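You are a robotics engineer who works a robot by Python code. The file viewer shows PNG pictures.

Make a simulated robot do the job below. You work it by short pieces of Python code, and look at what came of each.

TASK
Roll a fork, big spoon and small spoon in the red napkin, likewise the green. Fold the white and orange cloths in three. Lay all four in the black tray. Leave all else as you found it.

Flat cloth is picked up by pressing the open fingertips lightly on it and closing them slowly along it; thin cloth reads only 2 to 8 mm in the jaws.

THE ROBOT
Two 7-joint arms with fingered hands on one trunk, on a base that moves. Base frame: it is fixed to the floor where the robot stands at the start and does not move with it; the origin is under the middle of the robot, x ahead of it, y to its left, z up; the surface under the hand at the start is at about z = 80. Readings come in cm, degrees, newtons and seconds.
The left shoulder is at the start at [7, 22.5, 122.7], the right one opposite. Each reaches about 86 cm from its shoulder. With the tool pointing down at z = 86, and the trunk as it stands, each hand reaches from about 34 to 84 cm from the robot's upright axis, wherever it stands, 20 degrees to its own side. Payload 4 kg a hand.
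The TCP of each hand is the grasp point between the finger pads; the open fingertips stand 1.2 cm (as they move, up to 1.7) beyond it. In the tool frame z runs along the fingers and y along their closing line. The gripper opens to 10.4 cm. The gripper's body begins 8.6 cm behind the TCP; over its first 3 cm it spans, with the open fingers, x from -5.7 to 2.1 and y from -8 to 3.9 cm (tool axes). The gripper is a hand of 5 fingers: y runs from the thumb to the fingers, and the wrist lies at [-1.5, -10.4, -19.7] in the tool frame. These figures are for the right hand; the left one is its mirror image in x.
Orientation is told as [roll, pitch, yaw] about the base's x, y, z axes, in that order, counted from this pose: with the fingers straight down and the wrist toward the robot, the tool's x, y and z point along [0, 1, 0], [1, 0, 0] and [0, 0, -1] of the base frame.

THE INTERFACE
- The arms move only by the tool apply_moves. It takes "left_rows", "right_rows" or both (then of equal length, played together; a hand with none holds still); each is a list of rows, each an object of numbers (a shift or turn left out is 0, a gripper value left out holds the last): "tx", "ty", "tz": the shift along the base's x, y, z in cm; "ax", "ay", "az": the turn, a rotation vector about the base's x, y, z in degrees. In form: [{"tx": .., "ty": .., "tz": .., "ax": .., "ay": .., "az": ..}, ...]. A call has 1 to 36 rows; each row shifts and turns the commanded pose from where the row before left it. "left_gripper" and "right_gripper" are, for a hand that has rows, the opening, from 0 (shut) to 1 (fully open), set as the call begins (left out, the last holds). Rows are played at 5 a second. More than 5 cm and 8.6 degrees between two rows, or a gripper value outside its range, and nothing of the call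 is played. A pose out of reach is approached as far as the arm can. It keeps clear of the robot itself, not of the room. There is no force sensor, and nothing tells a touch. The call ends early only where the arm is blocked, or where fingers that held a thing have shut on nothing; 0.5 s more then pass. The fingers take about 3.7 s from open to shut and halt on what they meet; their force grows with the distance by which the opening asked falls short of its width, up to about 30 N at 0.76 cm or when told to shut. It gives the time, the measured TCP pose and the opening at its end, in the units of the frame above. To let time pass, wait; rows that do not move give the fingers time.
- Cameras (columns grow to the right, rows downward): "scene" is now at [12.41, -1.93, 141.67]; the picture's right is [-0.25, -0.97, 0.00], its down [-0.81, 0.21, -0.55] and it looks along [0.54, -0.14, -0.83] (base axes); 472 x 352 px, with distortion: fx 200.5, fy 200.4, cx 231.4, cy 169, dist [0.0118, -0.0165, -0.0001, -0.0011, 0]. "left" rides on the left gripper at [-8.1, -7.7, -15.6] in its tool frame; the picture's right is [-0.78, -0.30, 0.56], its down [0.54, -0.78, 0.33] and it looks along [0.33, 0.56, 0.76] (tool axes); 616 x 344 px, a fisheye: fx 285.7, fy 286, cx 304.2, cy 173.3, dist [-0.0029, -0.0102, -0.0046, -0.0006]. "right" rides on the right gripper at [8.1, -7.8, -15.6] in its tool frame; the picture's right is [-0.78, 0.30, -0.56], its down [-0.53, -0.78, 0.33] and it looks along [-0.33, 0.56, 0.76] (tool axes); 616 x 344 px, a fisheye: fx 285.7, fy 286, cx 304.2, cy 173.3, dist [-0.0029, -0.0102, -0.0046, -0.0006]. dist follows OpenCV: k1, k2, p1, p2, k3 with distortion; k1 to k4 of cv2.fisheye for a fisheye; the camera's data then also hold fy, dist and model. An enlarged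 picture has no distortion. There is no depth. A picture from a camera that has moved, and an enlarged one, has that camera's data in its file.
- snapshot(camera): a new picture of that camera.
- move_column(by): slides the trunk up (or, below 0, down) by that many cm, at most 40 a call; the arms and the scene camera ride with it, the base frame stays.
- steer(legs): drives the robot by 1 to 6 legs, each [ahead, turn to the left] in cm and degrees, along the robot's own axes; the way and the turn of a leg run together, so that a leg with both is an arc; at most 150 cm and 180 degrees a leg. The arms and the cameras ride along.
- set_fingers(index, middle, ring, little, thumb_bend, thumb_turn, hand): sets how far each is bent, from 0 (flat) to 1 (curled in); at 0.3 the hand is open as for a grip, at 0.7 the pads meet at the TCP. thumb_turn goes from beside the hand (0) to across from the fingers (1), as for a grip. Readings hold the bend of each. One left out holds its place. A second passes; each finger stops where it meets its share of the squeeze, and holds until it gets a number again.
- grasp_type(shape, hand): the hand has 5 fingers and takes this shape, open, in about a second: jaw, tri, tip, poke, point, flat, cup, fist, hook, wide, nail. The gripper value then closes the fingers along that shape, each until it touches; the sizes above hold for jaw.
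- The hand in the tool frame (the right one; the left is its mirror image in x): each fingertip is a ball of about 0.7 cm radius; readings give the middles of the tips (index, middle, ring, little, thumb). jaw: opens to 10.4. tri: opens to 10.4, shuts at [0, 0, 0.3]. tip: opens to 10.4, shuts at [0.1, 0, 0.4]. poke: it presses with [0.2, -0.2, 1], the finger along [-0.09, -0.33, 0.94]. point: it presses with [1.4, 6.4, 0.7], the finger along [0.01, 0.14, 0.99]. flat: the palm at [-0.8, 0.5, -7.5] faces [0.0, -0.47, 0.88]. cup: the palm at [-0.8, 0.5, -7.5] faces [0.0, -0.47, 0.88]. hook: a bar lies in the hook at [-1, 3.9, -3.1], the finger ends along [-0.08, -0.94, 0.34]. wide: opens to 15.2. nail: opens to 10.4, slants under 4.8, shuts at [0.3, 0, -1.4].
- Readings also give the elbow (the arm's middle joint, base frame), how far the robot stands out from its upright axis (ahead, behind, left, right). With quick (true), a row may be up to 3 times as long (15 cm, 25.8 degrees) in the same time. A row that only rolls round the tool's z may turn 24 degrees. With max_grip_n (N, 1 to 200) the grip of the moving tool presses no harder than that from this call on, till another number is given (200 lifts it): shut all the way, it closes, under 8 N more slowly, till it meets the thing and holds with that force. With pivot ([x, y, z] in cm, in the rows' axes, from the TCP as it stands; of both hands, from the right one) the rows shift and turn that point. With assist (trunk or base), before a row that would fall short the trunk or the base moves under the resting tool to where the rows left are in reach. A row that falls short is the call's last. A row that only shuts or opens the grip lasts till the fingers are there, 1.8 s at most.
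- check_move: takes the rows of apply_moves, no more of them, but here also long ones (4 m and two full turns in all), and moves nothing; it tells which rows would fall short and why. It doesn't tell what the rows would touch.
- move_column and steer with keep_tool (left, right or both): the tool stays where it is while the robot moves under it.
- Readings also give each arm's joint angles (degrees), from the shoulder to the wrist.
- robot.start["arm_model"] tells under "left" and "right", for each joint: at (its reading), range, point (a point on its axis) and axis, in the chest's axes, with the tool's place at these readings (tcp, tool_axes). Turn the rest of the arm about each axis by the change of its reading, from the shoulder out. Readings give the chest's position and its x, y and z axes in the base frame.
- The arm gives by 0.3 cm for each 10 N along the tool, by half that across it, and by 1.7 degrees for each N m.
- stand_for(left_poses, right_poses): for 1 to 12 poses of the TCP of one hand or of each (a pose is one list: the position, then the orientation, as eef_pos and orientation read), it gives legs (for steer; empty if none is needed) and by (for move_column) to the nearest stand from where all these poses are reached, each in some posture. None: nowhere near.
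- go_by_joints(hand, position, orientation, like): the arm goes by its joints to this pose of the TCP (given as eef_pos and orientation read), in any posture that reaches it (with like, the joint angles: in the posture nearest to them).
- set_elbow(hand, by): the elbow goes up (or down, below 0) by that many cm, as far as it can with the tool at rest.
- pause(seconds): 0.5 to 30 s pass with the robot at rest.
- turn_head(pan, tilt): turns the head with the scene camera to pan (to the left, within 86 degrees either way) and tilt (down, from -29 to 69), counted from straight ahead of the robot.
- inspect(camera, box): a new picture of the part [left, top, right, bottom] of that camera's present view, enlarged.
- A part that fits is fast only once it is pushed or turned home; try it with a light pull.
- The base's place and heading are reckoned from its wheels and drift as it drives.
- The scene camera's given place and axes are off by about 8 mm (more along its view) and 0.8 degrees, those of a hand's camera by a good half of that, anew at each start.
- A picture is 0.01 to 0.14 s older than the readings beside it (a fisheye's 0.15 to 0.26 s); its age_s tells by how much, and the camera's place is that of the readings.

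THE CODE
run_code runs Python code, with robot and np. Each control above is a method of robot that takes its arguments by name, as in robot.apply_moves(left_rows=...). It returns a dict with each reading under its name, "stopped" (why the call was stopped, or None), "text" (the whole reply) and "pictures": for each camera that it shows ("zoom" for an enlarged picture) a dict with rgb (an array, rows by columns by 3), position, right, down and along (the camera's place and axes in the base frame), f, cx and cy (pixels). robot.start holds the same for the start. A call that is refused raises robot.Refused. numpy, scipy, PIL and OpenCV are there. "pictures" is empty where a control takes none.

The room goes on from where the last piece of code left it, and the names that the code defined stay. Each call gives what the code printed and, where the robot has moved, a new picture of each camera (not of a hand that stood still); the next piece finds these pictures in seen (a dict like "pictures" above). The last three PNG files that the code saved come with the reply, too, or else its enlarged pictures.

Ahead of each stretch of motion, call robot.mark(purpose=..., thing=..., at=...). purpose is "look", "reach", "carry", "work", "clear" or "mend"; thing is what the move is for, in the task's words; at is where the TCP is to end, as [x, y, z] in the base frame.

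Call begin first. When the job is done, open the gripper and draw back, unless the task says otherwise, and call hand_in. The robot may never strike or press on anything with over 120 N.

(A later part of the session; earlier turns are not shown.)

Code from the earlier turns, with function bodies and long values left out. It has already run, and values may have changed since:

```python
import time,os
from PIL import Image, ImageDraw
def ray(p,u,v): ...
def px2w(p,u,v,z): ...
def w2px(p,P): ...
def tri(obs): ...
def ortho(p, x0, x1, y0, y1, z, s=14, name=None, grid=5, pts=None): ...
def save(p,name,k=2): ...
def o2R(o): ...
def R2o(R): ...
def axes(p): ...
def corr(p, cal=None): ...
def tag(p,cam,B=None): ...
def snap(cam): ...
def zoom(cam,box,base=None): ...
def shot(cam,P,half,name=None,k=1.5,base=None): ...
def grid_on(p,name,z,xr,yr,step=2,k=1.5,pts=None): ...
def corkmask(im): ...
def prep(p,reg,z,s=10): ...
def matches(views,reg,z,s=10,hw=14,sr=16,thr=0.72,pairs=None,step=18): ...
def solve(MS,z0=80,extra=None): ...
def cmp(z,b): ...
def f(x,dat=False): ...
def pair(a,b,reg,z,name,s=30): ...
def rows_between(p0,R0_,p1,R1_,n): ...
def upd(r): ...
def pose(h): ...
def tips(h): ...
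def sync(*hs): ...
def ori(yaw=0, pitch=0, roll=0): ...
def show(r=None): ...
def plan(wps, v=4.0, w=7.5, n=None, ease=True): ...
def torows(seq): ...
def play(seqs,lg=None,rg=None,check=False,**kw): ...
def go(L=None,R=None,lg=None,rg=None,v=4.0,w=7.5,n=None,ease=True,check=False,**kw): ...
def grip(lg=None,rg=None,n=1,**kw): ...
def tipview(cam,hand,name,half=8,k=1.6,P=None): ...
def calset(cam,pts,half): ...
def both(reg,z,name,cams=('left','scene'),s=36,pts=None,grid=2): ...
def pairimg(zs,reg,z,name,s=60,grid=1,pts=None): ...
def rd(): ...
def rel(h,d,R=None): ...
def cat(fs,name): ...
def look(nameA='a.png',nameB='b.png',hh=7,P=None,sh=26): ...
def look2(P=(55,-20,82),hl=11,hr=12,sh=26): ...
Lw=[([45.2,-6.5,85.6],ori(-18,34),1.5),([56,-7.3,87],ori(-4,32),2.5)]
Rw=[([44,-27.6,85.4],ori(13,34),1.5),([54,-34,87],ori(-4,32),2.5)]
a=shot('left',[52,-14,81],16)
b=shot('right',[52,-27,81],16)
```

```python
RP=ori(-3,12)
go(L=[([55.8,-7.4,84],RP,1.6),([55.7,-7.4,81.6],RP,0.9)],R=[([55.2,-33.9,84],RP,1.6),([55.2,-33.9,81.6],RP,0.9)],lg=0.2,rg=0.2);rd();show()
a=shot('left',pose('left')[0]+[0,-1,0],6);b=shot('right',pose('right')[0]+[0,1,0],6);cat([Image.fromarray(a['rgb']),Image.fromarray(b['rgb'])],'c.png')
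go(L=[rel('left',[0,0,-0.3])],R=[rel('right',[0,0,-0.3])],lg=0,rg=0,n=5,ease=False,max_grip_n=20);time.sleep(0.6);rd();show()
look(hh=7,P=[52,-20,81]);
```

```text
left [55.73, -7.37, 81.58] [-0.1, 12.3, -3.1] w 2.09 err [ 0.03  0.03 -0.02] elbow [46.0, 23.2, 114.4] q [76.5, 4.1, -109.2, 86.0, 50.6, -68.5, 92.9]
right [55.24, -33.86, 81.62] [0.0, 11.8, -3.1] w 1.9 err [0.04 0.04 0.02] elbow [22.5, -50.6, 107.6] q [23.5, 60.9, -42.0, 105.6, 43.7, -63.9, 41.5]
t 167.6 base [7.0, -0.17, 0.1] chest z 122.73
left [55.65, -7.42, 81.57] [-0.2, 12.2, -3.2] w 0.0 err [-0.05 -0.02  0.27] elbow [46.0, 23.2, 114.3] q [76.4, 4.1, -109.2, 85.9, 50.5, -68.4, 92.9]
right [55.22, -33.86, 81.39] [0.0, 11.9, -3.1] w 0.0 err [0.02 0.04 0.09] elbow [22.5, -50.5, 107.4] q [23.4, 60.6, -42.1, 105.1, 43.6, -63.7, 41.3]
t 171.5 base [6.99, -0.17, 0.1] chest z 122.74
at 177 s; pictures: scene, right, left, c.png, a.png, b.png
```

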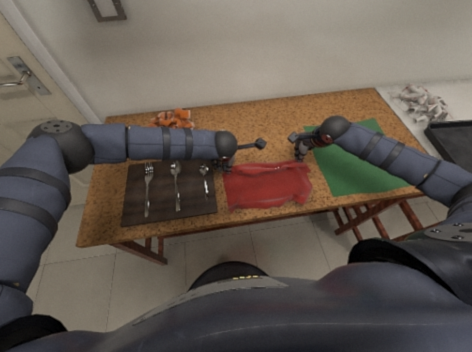

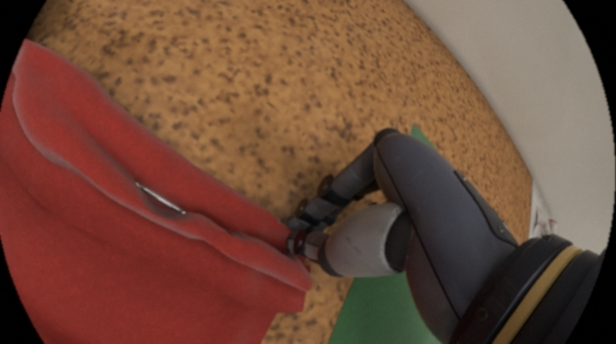

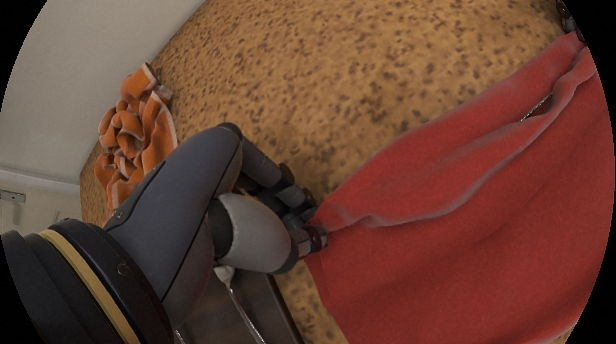

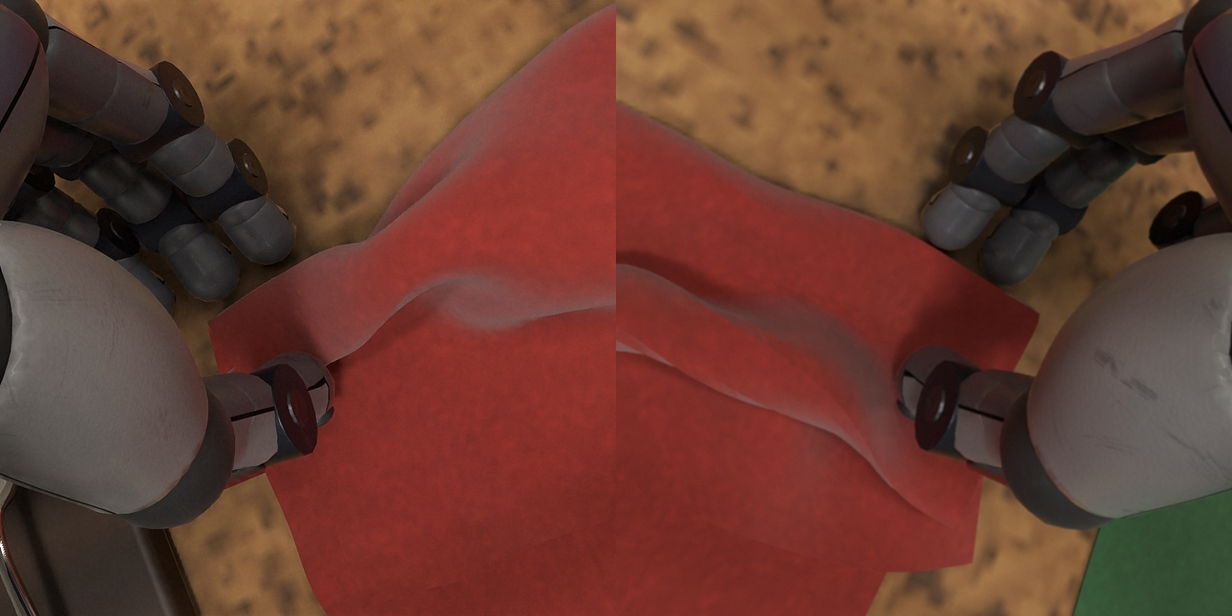

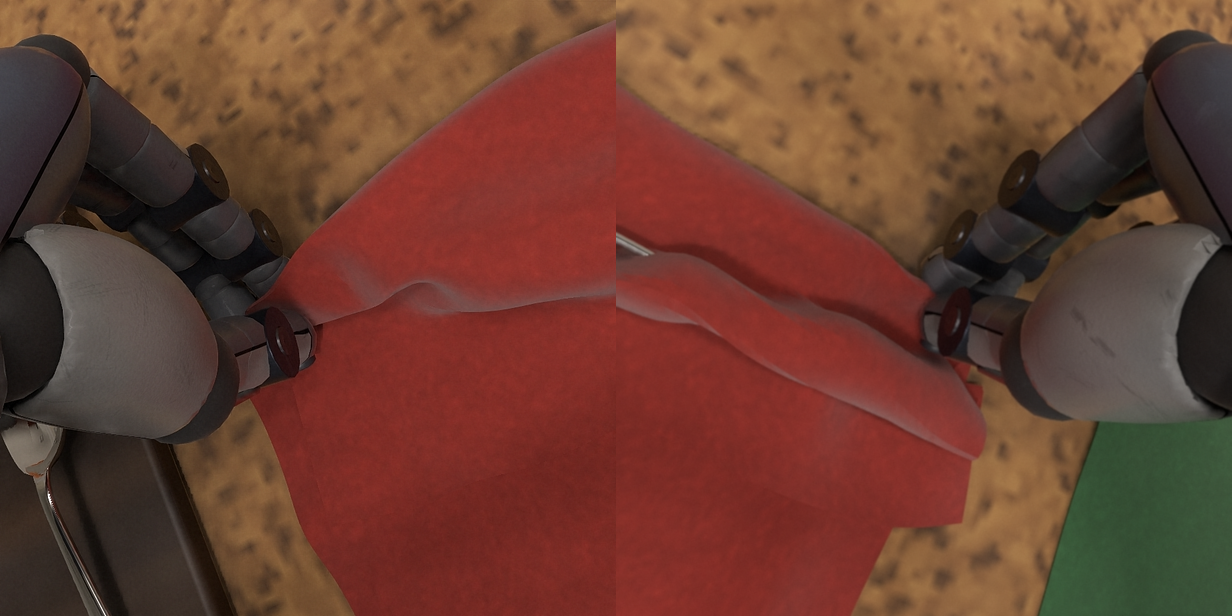

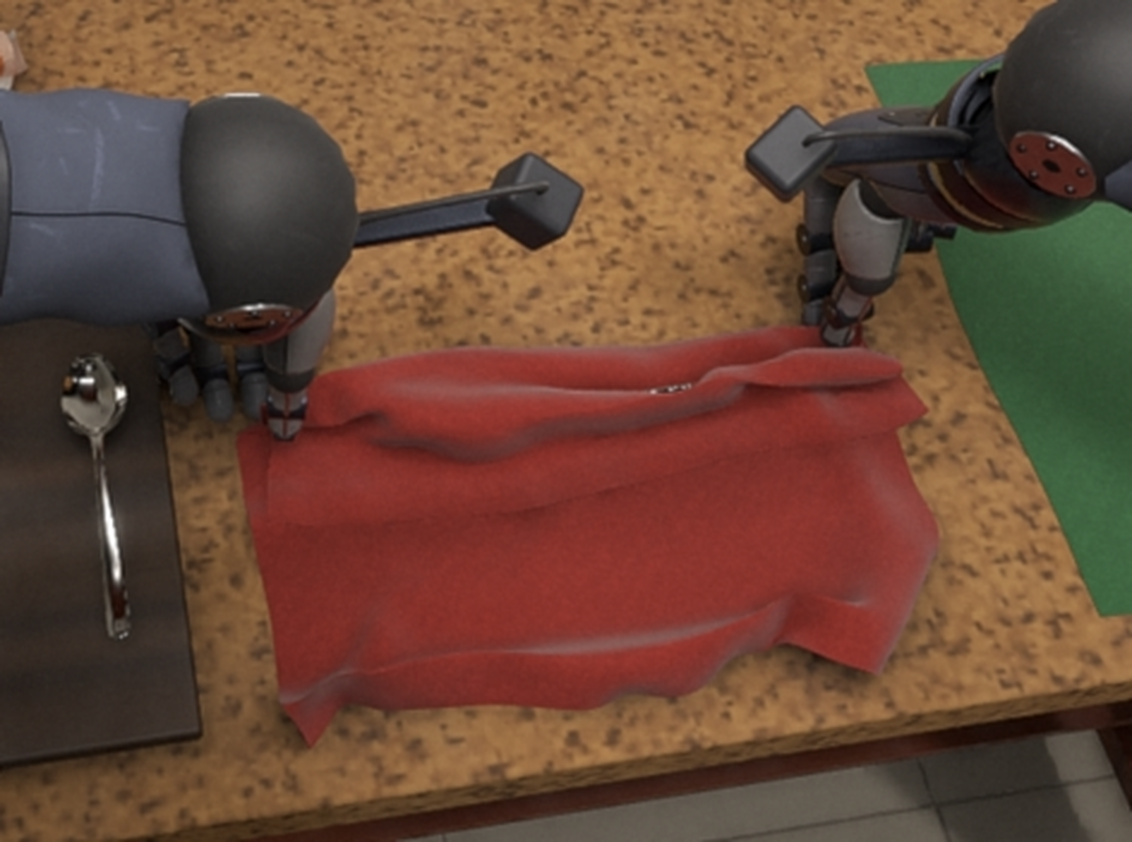

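```python
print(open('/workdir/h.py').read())
import inspect as _i
show()
look()
```

```text
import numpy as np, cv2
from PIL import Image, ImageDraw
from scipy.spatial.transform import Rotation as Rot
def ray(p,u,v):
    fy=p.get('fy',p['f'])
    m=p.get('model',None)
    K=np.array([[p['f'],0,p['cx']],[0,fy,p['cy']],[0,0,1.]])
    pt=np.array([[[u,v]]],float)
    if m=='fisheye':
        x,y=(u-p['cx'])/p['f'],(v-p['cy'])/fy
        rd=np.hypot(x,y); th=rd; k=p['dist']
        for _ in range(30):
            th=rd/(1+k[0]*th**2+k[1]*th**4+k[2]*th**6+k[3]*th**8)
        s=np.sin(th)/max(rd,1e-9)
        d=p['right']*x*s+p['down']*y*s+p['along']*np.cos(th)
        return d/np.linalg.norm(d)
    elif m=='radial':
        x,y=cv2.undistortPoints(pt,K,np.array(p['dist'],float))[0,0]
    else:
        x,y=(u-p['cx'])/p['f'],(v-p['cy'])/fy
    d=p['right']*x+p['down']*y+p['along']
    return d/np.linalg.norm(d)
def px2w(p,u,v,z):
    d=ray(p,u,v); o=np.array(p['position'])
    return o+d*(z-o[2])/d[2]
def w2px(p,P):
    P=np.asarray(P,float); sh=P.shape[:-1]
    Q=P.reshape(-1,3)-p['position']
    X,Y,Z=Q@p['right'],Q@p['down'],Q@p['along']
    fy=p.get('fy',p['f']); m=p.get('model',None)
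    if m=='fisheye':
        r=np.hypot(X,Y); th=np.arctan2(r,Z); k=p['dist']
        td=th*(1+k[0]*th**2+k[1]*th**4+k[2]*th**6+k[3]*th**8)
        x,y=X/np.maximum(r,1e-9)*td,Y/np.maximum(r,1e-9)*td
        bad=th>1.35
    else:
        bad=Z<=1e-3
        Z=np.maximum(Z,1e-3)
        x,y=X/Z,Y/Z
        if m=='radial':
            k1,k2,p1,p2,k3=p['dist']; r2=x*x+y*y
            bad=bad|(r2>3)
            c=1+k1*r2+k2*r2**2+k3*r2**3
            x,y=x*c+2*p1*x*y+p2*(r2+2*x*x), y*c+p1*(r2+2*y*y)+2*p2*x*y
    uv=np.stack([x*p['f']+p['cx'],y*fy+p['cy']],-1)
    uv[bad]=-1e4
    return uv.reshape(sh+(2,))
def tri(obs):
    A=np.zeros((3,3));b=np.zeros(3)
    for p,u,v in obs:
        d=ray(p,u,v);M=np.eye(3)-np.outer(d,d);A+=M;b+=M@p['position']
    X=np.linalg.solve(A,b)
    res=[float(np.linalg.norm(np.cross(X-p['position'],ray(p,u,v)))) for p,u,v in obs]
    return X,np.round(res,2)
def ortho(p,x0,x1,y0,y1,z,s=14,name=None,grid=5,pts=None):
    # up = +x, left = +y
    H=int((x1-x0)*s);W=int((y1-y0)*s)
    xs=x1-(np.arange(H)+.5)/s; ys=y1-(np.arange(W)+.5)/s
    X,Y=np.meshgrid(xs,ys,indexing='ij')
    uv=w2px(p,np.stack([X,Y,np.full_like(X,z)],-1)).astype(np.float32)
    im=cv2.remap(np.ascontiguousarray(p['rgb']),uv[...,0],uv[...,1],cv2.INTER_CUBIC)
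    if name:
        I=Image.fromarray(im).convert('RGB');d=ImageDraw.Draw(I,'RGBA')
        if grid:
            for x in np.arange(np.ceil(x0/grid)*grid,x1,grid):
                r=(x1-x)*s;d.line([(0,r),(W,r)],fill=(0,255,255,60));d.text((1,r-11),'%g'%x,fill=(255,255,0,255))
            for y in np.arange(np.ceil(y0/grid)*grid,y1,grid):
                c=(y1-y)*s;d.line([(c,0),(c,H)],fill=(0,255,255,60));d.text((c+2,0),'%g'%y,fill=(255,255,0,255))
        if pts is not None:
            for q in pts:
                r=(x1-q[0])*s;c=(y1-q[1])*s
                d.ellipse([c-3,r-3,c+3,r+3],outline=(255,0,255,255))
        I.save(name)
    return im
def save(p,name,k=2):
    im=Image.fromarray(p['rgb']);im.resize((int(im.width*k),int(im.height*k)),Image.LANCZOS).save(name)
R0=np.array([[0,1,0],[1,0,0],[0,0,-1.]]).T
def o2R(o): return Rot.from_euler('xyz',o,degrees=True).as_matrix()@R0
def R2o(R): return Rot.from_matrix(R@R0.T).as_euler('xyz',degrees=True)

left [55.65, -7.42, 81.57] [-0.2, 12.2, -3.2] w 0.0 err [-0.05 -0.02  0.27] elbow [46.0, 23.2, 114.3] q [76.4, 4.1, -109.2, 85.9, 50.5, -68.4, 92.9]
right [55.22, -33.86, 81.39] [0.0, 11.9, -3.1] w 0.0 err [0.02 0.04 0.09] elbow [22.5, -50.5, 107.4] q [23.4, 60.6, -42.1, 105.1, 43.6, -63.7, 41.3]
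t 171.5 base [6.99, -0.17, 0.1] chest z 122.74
at 183 s; pictures: a.png, b.png
```

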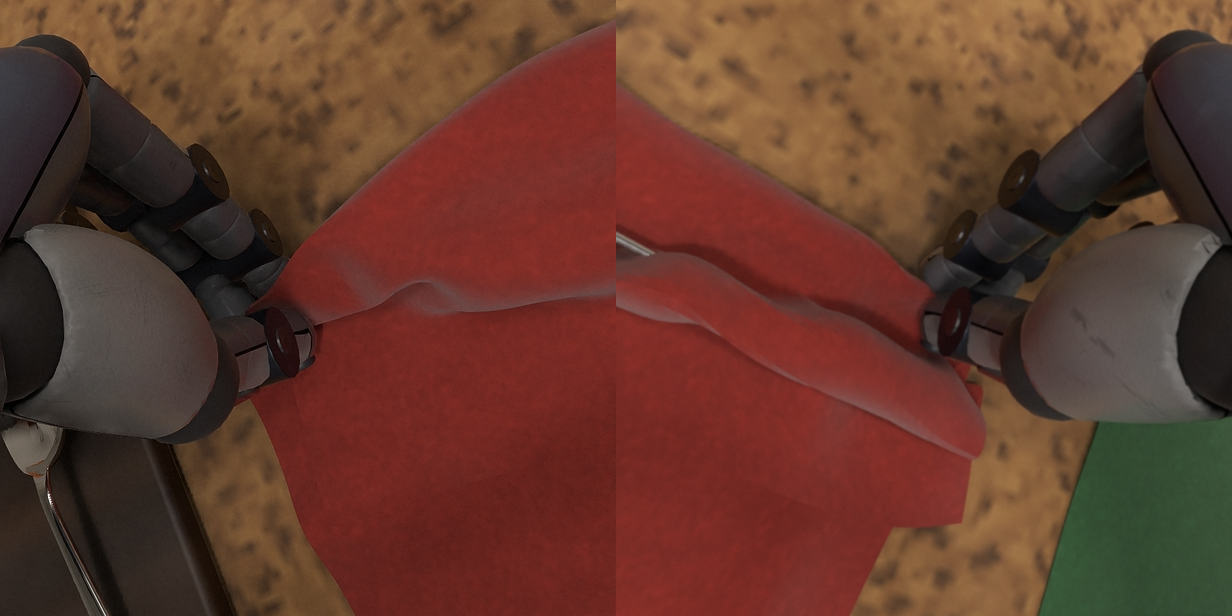

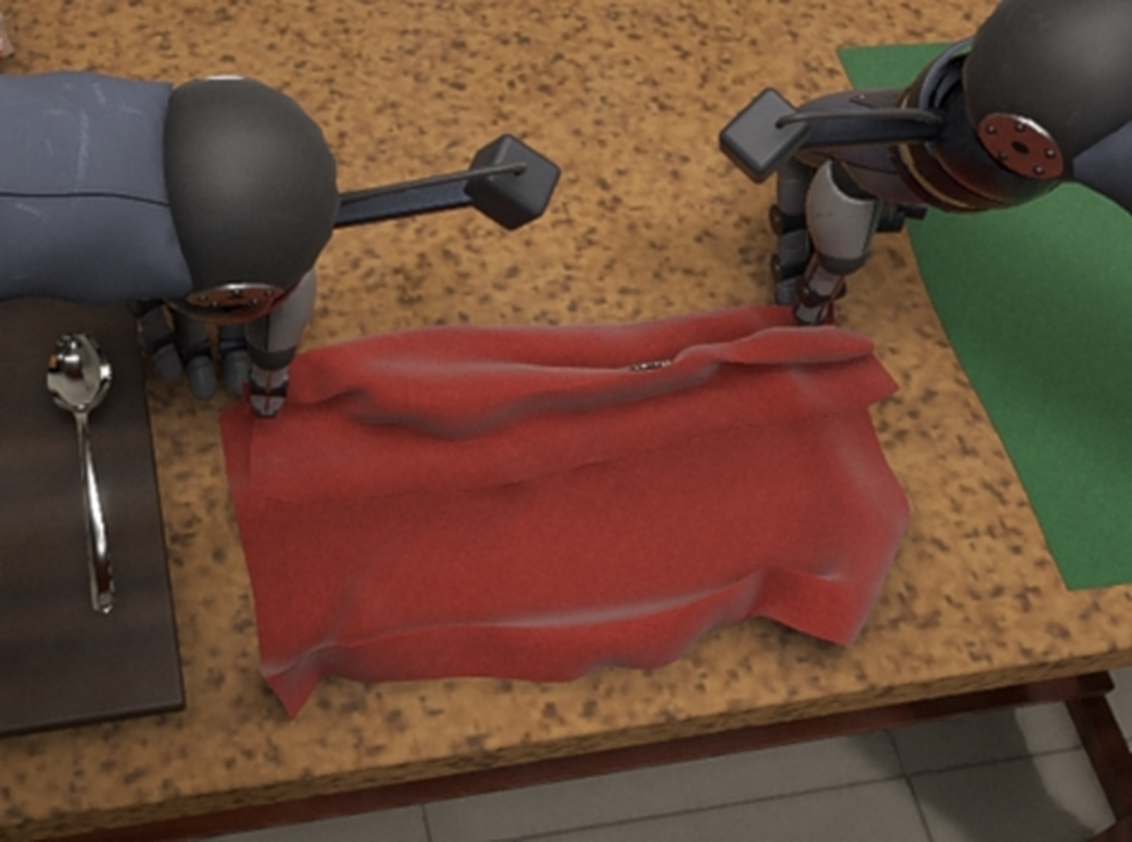

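```python
robot.mark(purpose='work',thing='red napkin',at=[61.5,-7.9,82.2])
Rr=ori(-3,12)
go(L=[([56.5,-7.5,82.2],Rr),([61.5,-7.9,82.3],Rr)],R=[([56.0,-34.0,82.2],Rr),([61.0,-34.4,82.3],Rr)],v=1.6)
rd();show();look()
```

```text
left [61.44, -7.89, 82.31] [-0.2, 12.1, -3.2] w 0.0 err [-0.06  0.01  0.01] elbow [46.1, 21.5, 114.8] q [77.4, 1.3, -107.5, 73.4, 56.0, -63.9, 82.7]
right [61.03, -34.41, 82.25] [0.0, 12.0, -3.1] w 0.0 err [ 0.03 -0.01 -0.05] elbow [26.5, -48.1, 105.9] q [32.1, 53.6, -42.5, 93.7, 46.2, -66.6, 33.2]
t 184.7 base [6.99, -0.17, 0.1] chest z 122.59
at 185 s; pictures: scene, right, left, a.png, b.png
```

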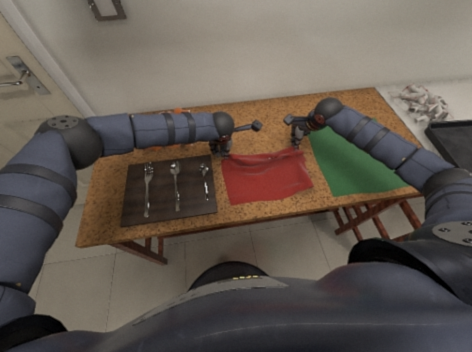

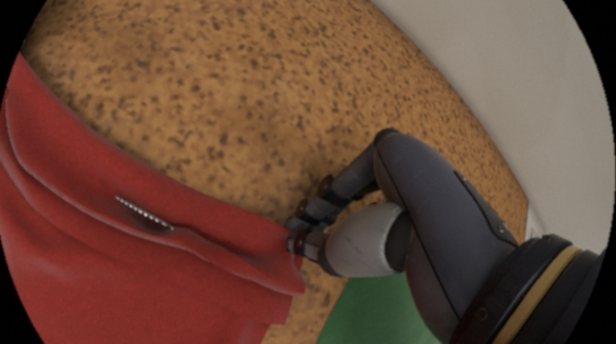

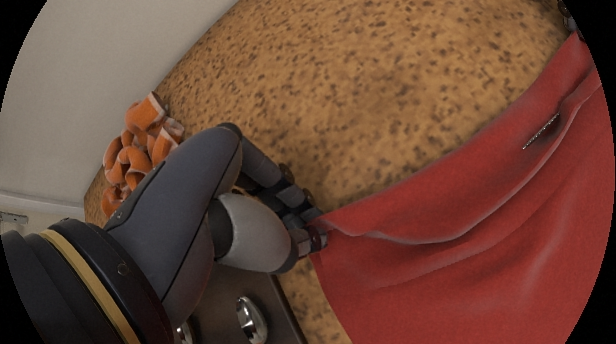

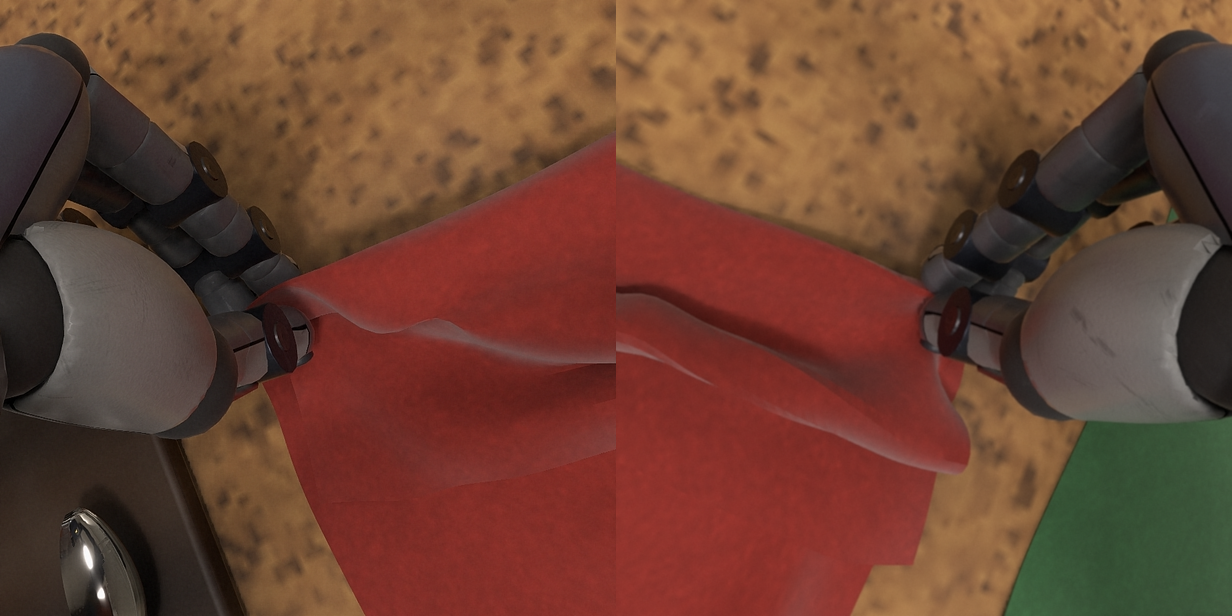

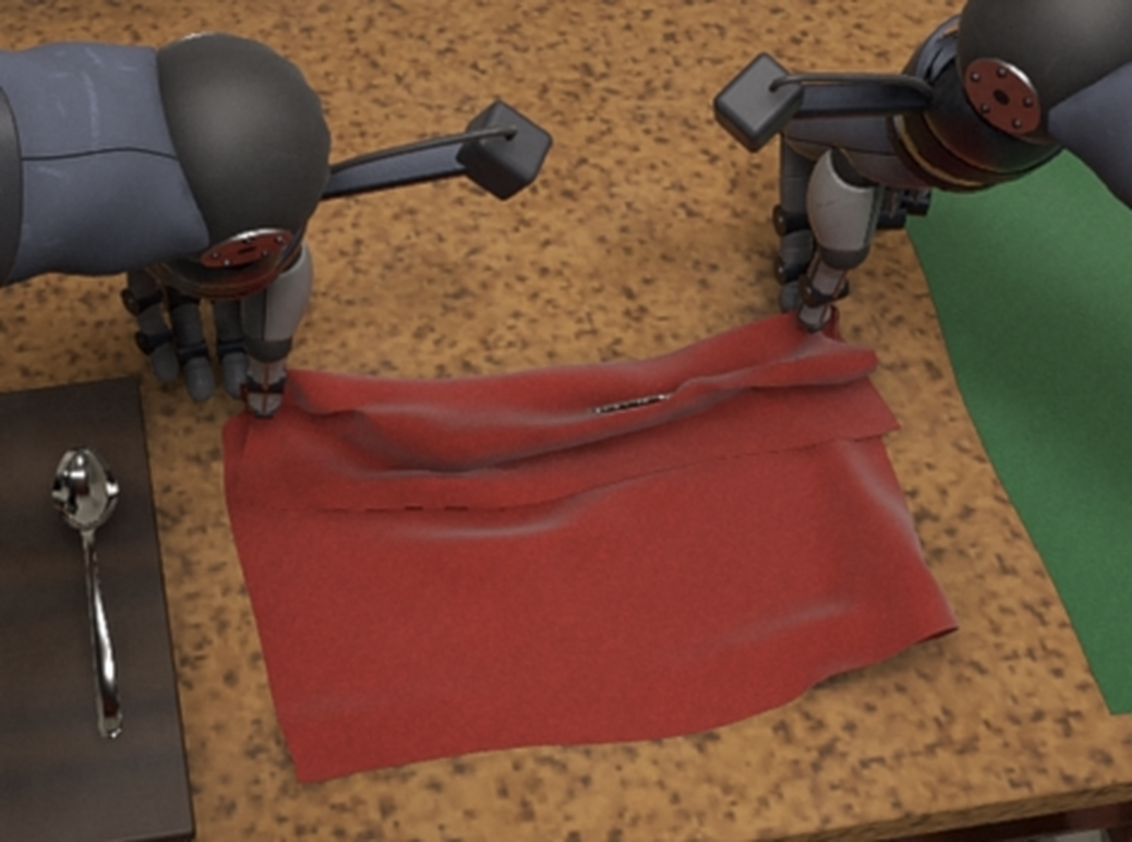

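```python
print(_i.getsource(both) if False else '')
z=shot('scene',[53,-21,80.5],22)
ortho(z,36,68,-42,0,80.6,s=28,name='a.png',grid=2)
zl=shot('left',[56,-19,81],11);zr=shot('right',[56,-24,81],11)
ortho(zl,46,66,-36,-4,81,s=22,name='l.png',grid=2);ortho(zr,46,66,-38,-6,81,s=22,name='r.png',grid=2)
cat(['l.png','r.png'],'b.png')
```

```text
at 185 s; pictures: l.png, r.png, b.png
```

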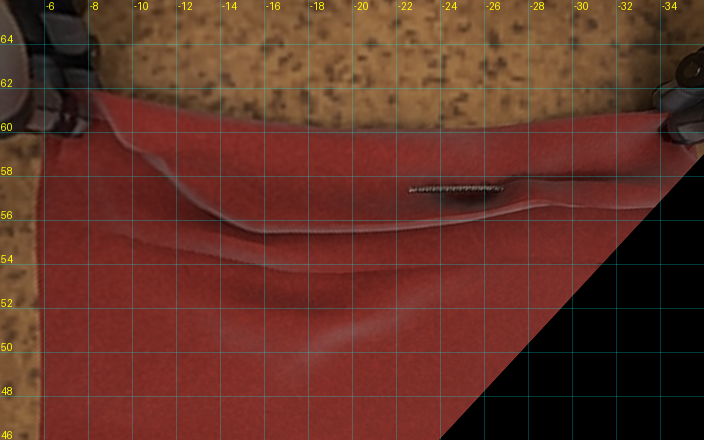

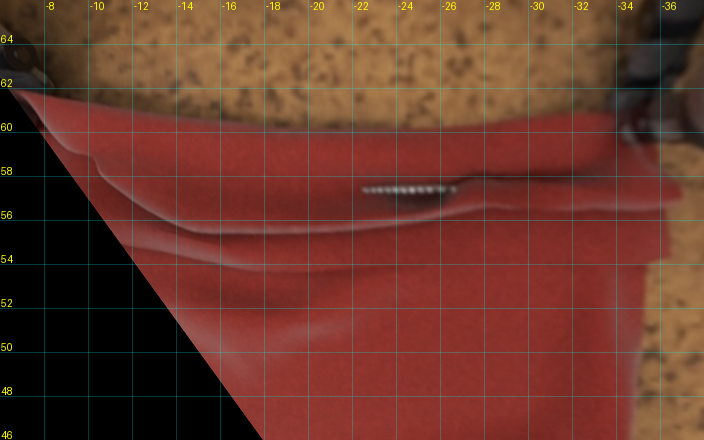

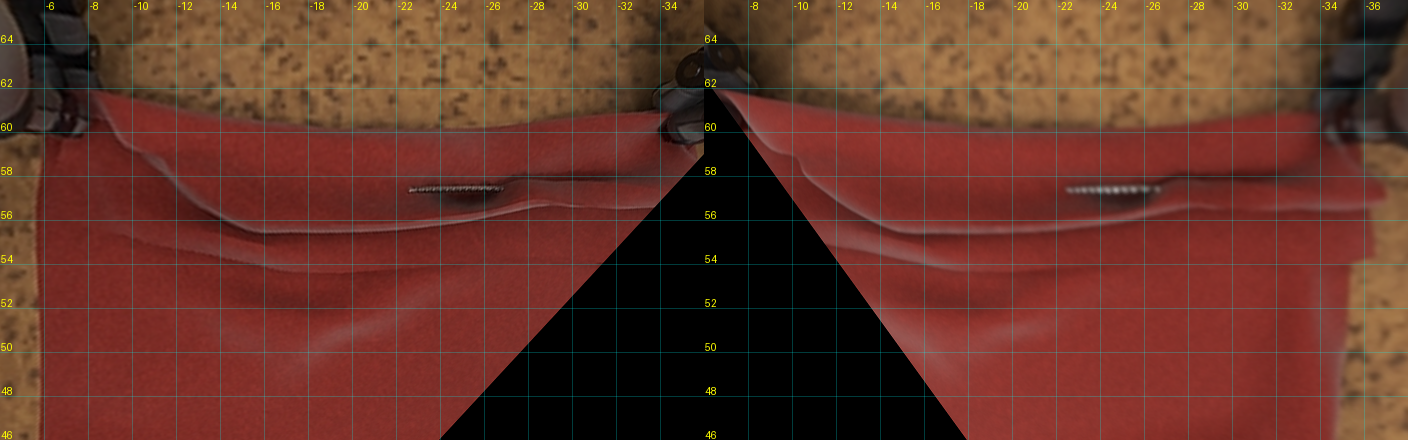

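View /workdir/a.png

```text
The path /workdir/a.png does not exist. Please provide a valid path.
```

```python
import os;print(os.getcwd())
ortho(z,36,68,-42,0,80.6,s=28,name='a.png',grid=2)
```

```text
/workdir/runs/start0
at 185 s; pictures: a.png
```

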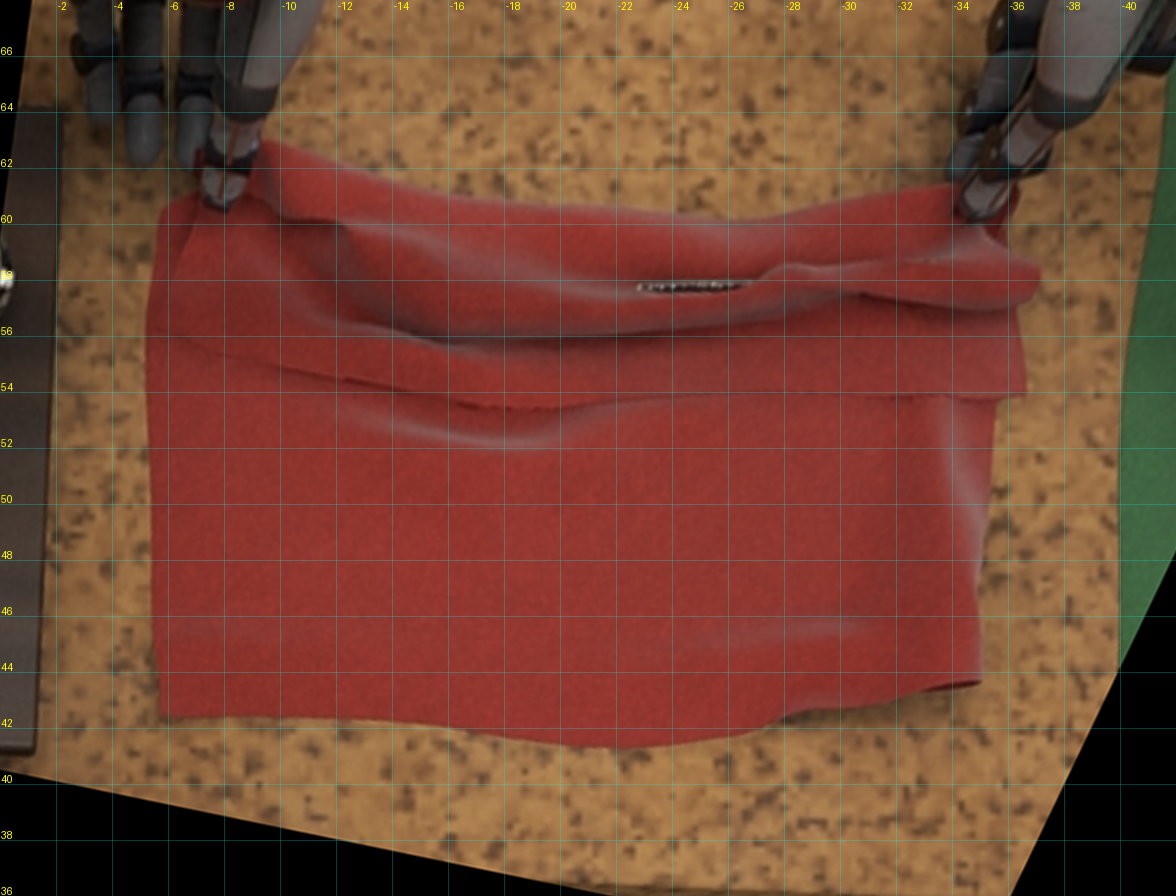

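```python
Rr=ori(-3,12);Rn=ori(-1,0.4)
Lw=[([61.3,-7.9,84.3],Rr),([54,-8.1,85.5],ori(-2,6)),([45.45,-8.3,83.0],Rn)]
Rw=[([60.8,-34.4,84.3],Rr),([54,-33.4,85.5],ori(-2,6)),([46.15,-32.5,83.0],Rn)]
go(L=Lw,R=Rw,check=True)
go(L=Lw+[([45.45,-8.3,81],Rn),([55,-8.3,87],ori(-2,12)),([65.5,-8.4,82.8],ori(-3,22))],R=Rw+[([46.15,-32.5,81],Rn),([55,-32.8,87],ori(-2,12)),([65.5,-33,82.8],ori(-3,22))],check=True)
```

```text
6 rows: every row is in reach
left fingertips at the last pose, as now bent (base frame): [[45.9, -8.7, 82.6], [45.9, -7.3, 82.6], [45.5, -5.5, 83.0], [45.7, -4.0, 84.2], [44.5, -8.3, 82.6]]
right fingertips at the last pose, as now bent (base frame): [[46.6, -32.0, 82.4], [46.4, -33.3, 82.5], [45.8, -35.0, 89.6], [45.6, -36.2, 90.1], [45.4, -32.5, 82.6]]
13 rows: every row is in reach
left fingertips at the last pose, as now bent (base frame): [[65.8, -8.8, 82.2], [65.8, -7.4, 82.3], [65.6, -5.6, 82.8], [66.4, -4.1, 83.8], [64.5, -8.3, 82.8]]
right fingertips at the last pose, as now bent (base frame): [[65.7, -32.5, 82.1], [65.5, -33.8, 82.2], [67.5, -35.6, 89.0], [67.4, -36.8, 89.6], [64.6, -33.0, 82.7]]
at 185 s; pictures: scene
```

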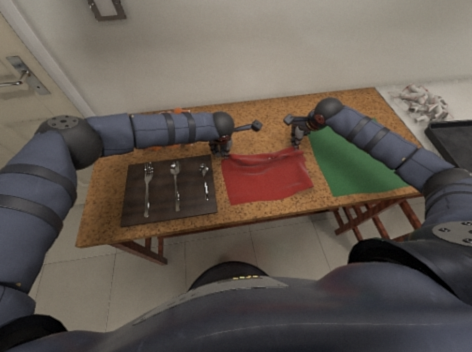

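```python
robot.mark(purpose='clear',thing='red napkin',at=[61.3,-7.9,84.3])
go(L=[([61.5,-7.9,82.0],Rr)],R=[([61.0,-34.4,82.0],Rr)],lg=0.2,rg=0.2,n=3)
robot.mark(purpose='reach',thing='red napkin',at=[45.45,-8.3,83.0])
go(L=Lw,R=Rw,lg=0.33,rg=0.33,v=3.5)
rd();show()
z=shot('scene',[53,-21,80.5],22)
ortho(z,36,68,-42,0,80.4,s=28,name='a.png',grid=2,pts=list(tips('left'))+list(tips('right')))
zl=shot('left',[46,-10,80.3],8);zr=shot('right',[46,-31,80.3],8)
ortho(zl,38,54,-18,-2,80.3,s=36,name='l.png',grid=2,pts=tips('left'));ortho(zr,38,54,-40,-24,80.3,s=36,name='r.png',grid=2,pts=tips('right'))
cat(['l.png','r.png'],'b.png')
Image.open('a.png').save('c.png')
```

```text
left [45.4, -8.3, 83.02] [-0.2, 0.3, -1.2] w 3.42 err [-0.05  0.    0.02] elbow [45.7, 20.7, 113.4] q [75.3, -0.3, -115.5, 107.7, 33.8, -88.4, 119.8]
right [46.14, -32.49, 83.01] [-0.1, 0.4, -1.1] w 3.66 err [-0.01  0.01  0.01] elbow [16.1, -54.5, 114.9] q [1.8, 78.6, -40.3, 128.6, 18.4, -50.5, 69.9]
t 188.2 base [7.0, -0.17, 0.1] chest z 122.59
at 193 s; pictures: scene, right, left, r.png, b.png, c.png
```

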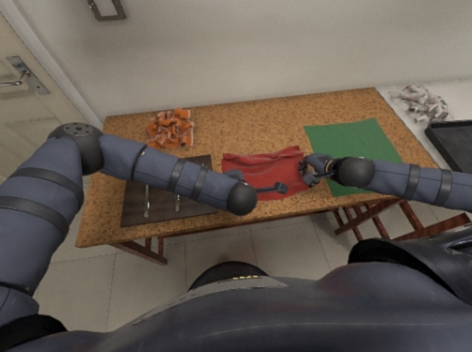

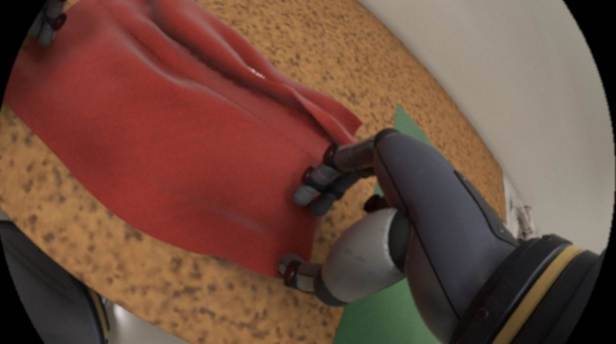

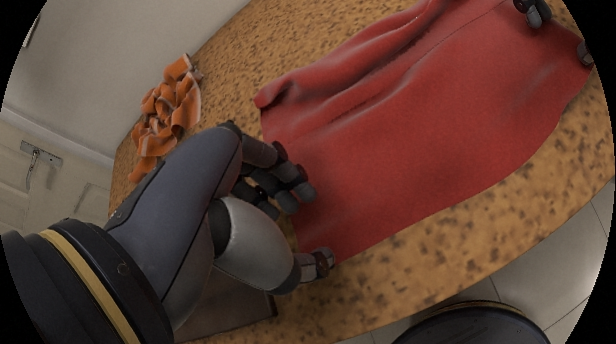

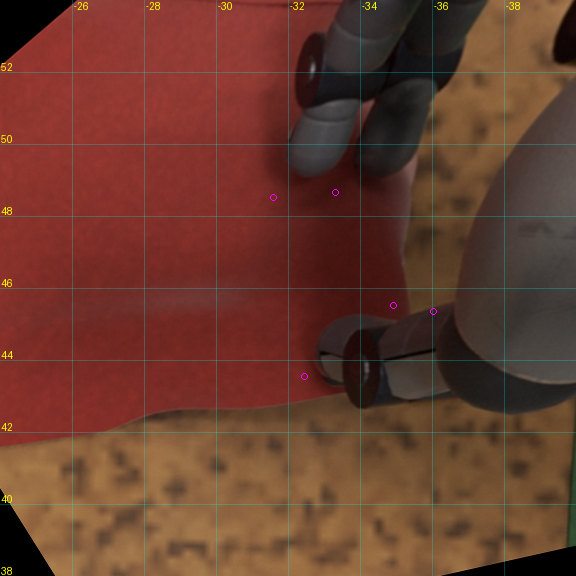

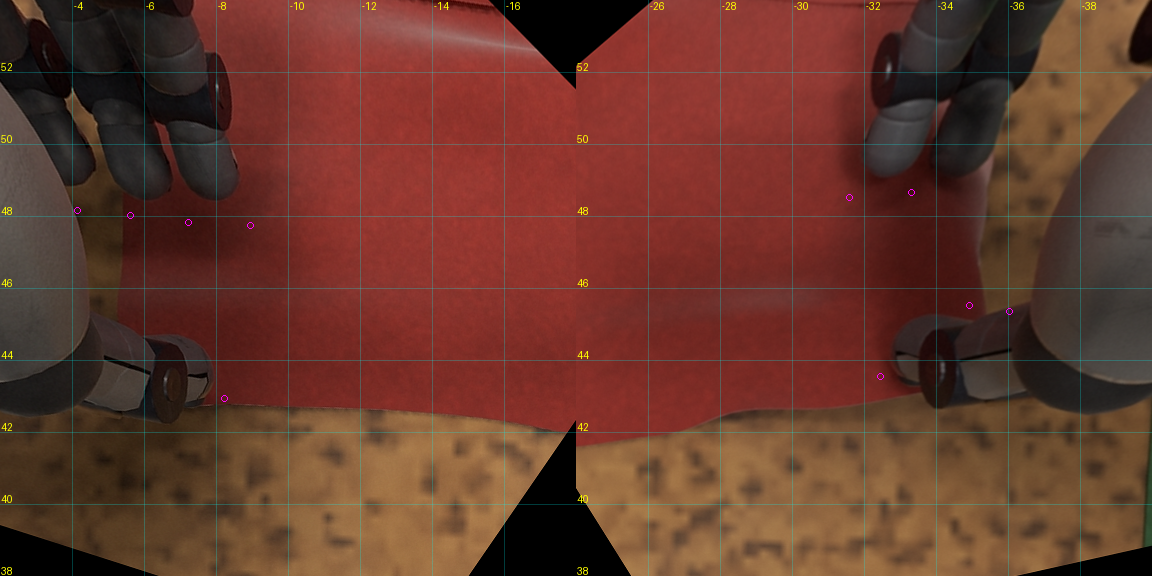

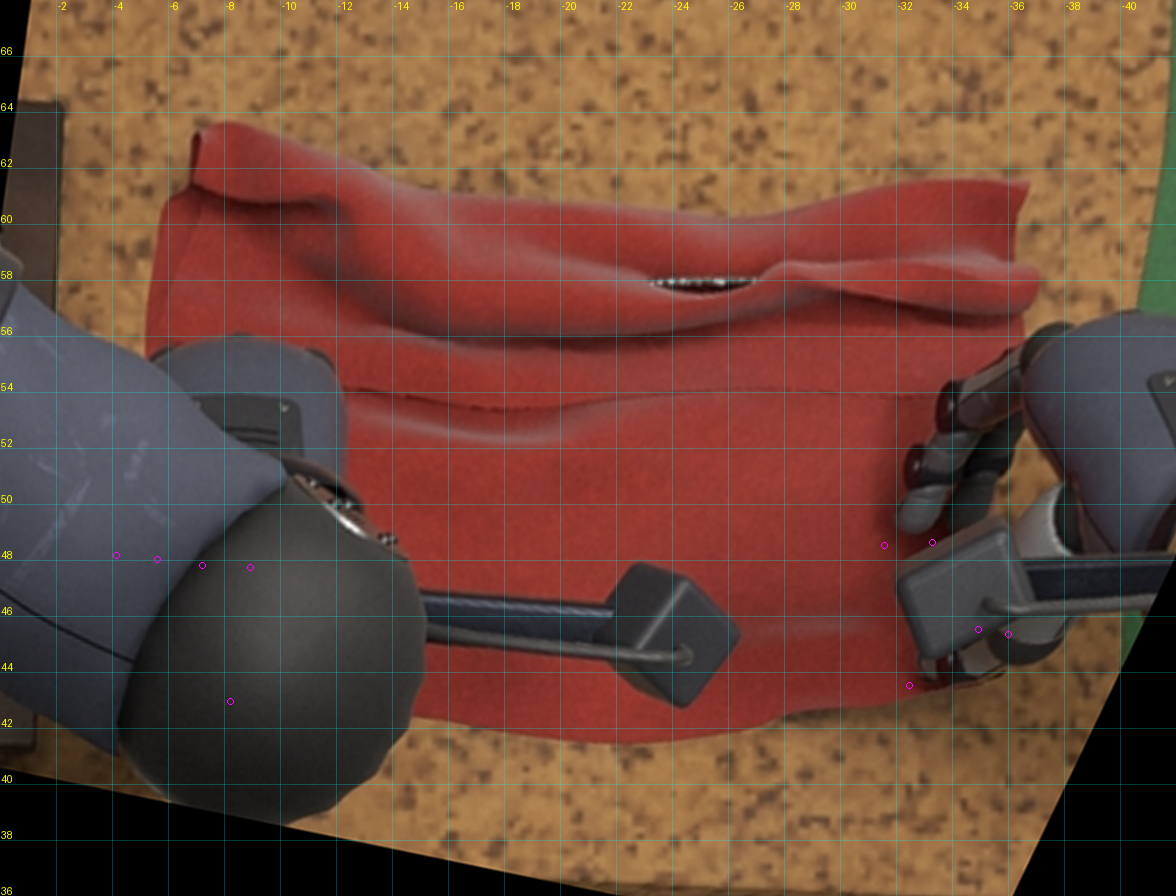

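```python
robot.mark(purpose='reach',thing='red napkin',at=[45.75,-8.3,80.9])
go(L=[([45.75,-8.3,80.9],Rn)],R=[([46.05,-32.5,80.9],Rn)],v=1.0)
show()
grip(0,0,max_grip_n=25)
show()
robot.mark(purpose='work',thing='red napkin',at=[47.5,-8.3,84.5])
go(L=[([47.2,-8.3,84.3],ori(-1,3))],R=[([47.5,-32.6,84.3],ori(-1,3))],v=1.6)
rd();show();look()
```

```text
left [45.73, -8.3, 81.2] [-0.2, 0.3, -1.2] w 3.47 err [-0.02  0.    0.3 ] elbow [45.3, 20.7, 112.3] q [73.3, -0.4, -116.7, 104.9, 31.9, -86.4, 119.4]
right [46.17, -32.47, 81.13] [-0.1, 0.2, -1.1] w 2.94 err [0.12 0.03 0.23] elbow [15.9, -54.1, 113.3] q [0.8, 75.9, -41.1, 125.8, 15.5, -49.3, 69.8]
t 194.7 base [6.99, -0.17, 0.1] chest z 122.62
left [45.68, -8.29, 81.09] [-0.2, 0.3, -1.3] w 0.26 err [-0.07  0.01  0.19] elbow [45.3, 20.7, 112.2] q [73.2, -0.4, -116.8, 104.9, 31.8, -86.4, 119.4]
right [46.12, -32.38, 81.25] [0.0, 0.1, -1.0] w 0.53 err [0.07 0.12 0.35] elbow [15.9, -54.1, 113.4] q [0.7, 76.0, -41.0, 126.1, 15.6, -49.4, 69.9]
t 197.2 base [6.99, -0.17, 0.1] chest z 122.59
left [47.17, -8.3, 84.34] [0.0, 3.1, -1.3] w 0.2 err [-0.03  0.    0.04] elbow [46.1, 21.7, 114.6] q [77.3, 1.4, -112.5, 106.1, 38.6, -85.3, 115.1]
right [47.54, -32.58, 84.28] [0.2, 2.9, -1.0] w 0.49 err [ 0.04  0.02 -0.02] elbow [16.8, -54.4, 114.4] q [6.9, 77.4, -39.6, 127.2, 28.0, -53.2, 62.9]
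t 198.7 base [7.0, -0.17, 0.1] chest z 122.62
at 199 s; pictures: scene, right, left, a.png, b.png
```

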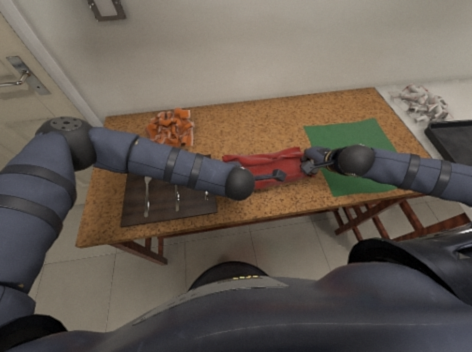

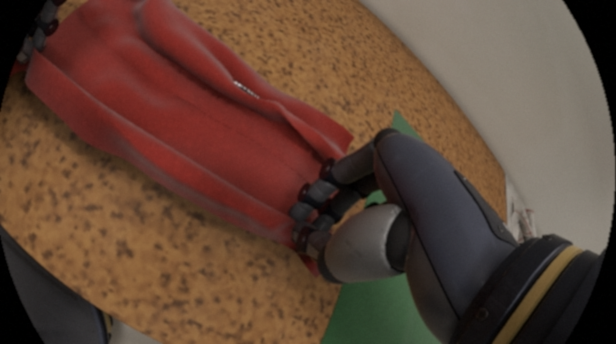

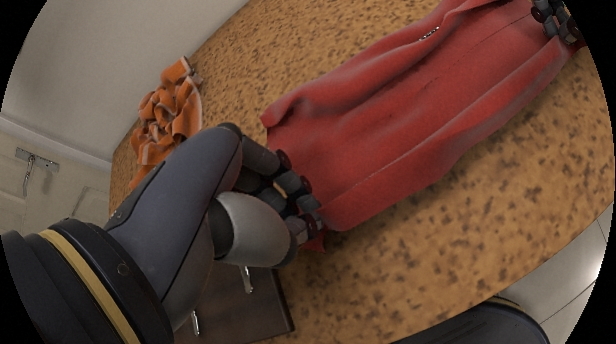

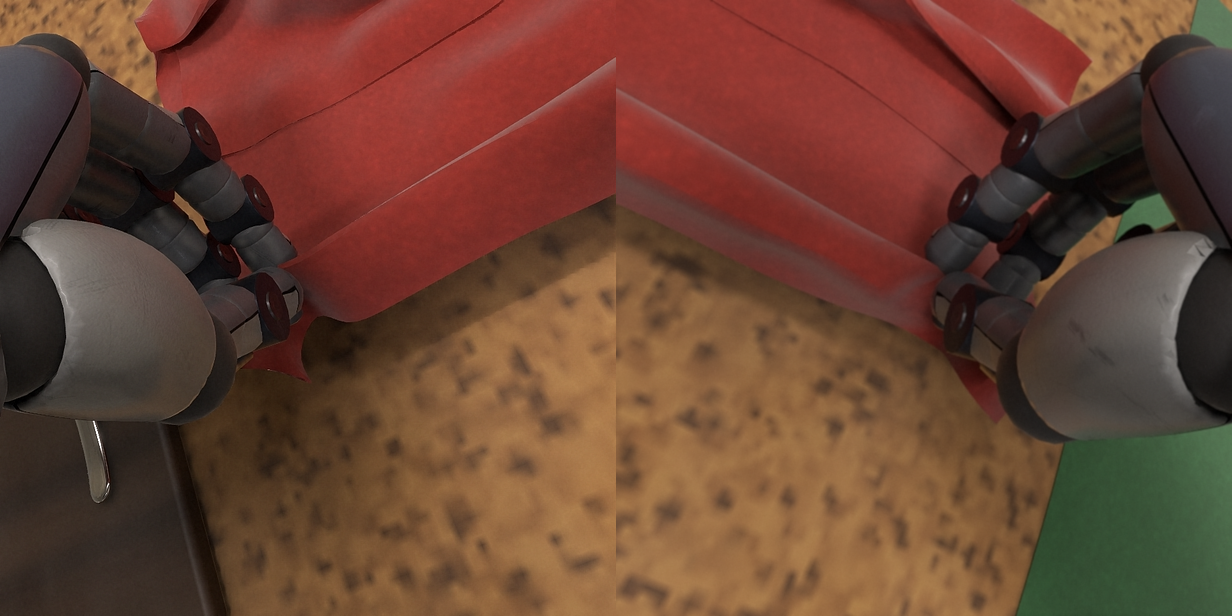

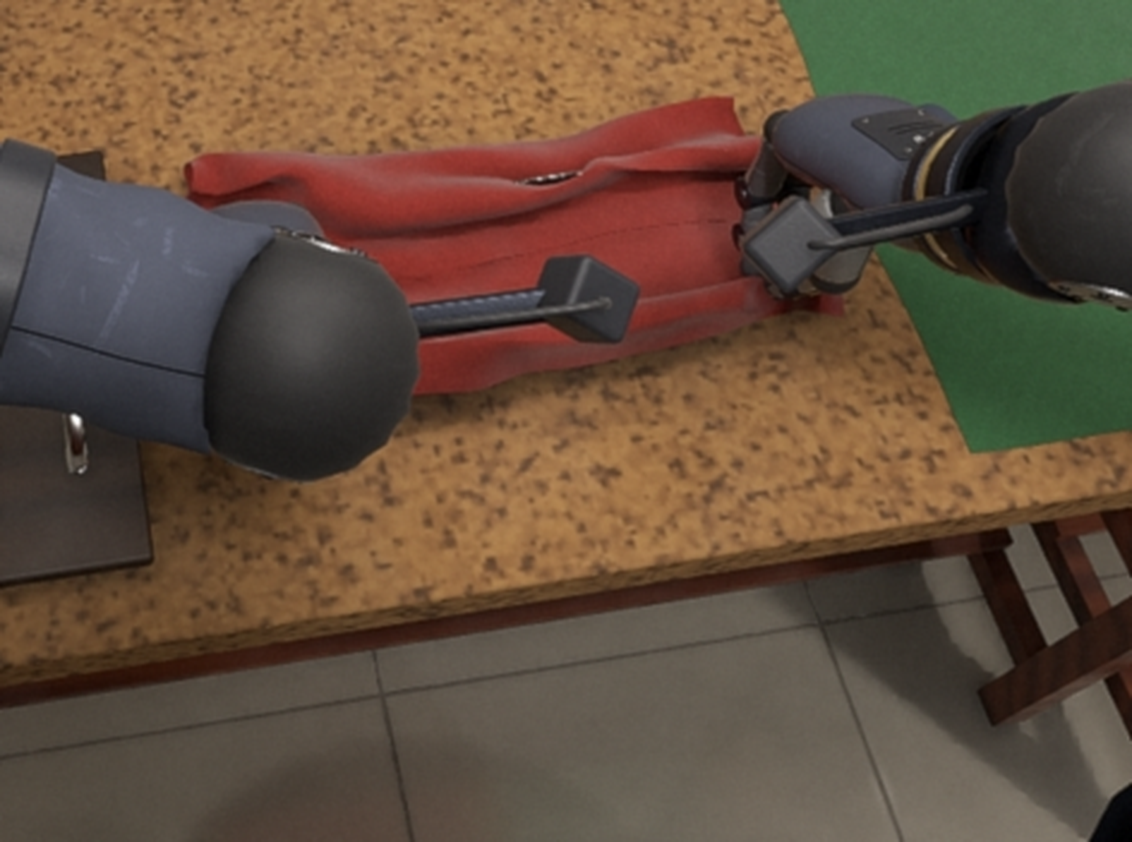

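```python
robot.mark(purpose='work',thing='red napkin',at=[65,-8.2,83.3])
go(L=[([52,-8.1,87.6],ori(-1,9)),([58,-8.0,88.0],ori(-2,16)),([63,-8.1,85.6],ori(-3,21)),([65,-8.2,83.4],ori(-3,22))],
   R=[([52,-32.9,87.6],ori(-1,9)),([58,-33.2,88.0],ori(-2,16)),([63,-33.3,85.6],ori(-3,21)),([64.8,-33.4,83.4],ori(-3,22))],v=2.2)
rd();show();look()
```

```text
left [64.94, -8.17, 83.37] [-0.1, 22.4, -3.0] w 0.2 err [-0.06  0.03 -0.03] elbow [45.3, 18.0, 113.0] q [73.3, -4.6, -95.1, 51.7, 66.2, -68.9, 59.0]
right [64.85, -33.37, 83.35] [-0.1, 22.1, -2.9] w 0.19 err [ 0.05  0.03 -0.05] elbow [32.8, -43.8, 105.7] q [44.5, 43.0, -44.7, 76.7, 51.0, -78.2, 23.6]
t 202.0 base [6.99, -0.17, 0.1] chest z 122.58
at 206 s; pictures: scene, right, left, a.png, b.png
```

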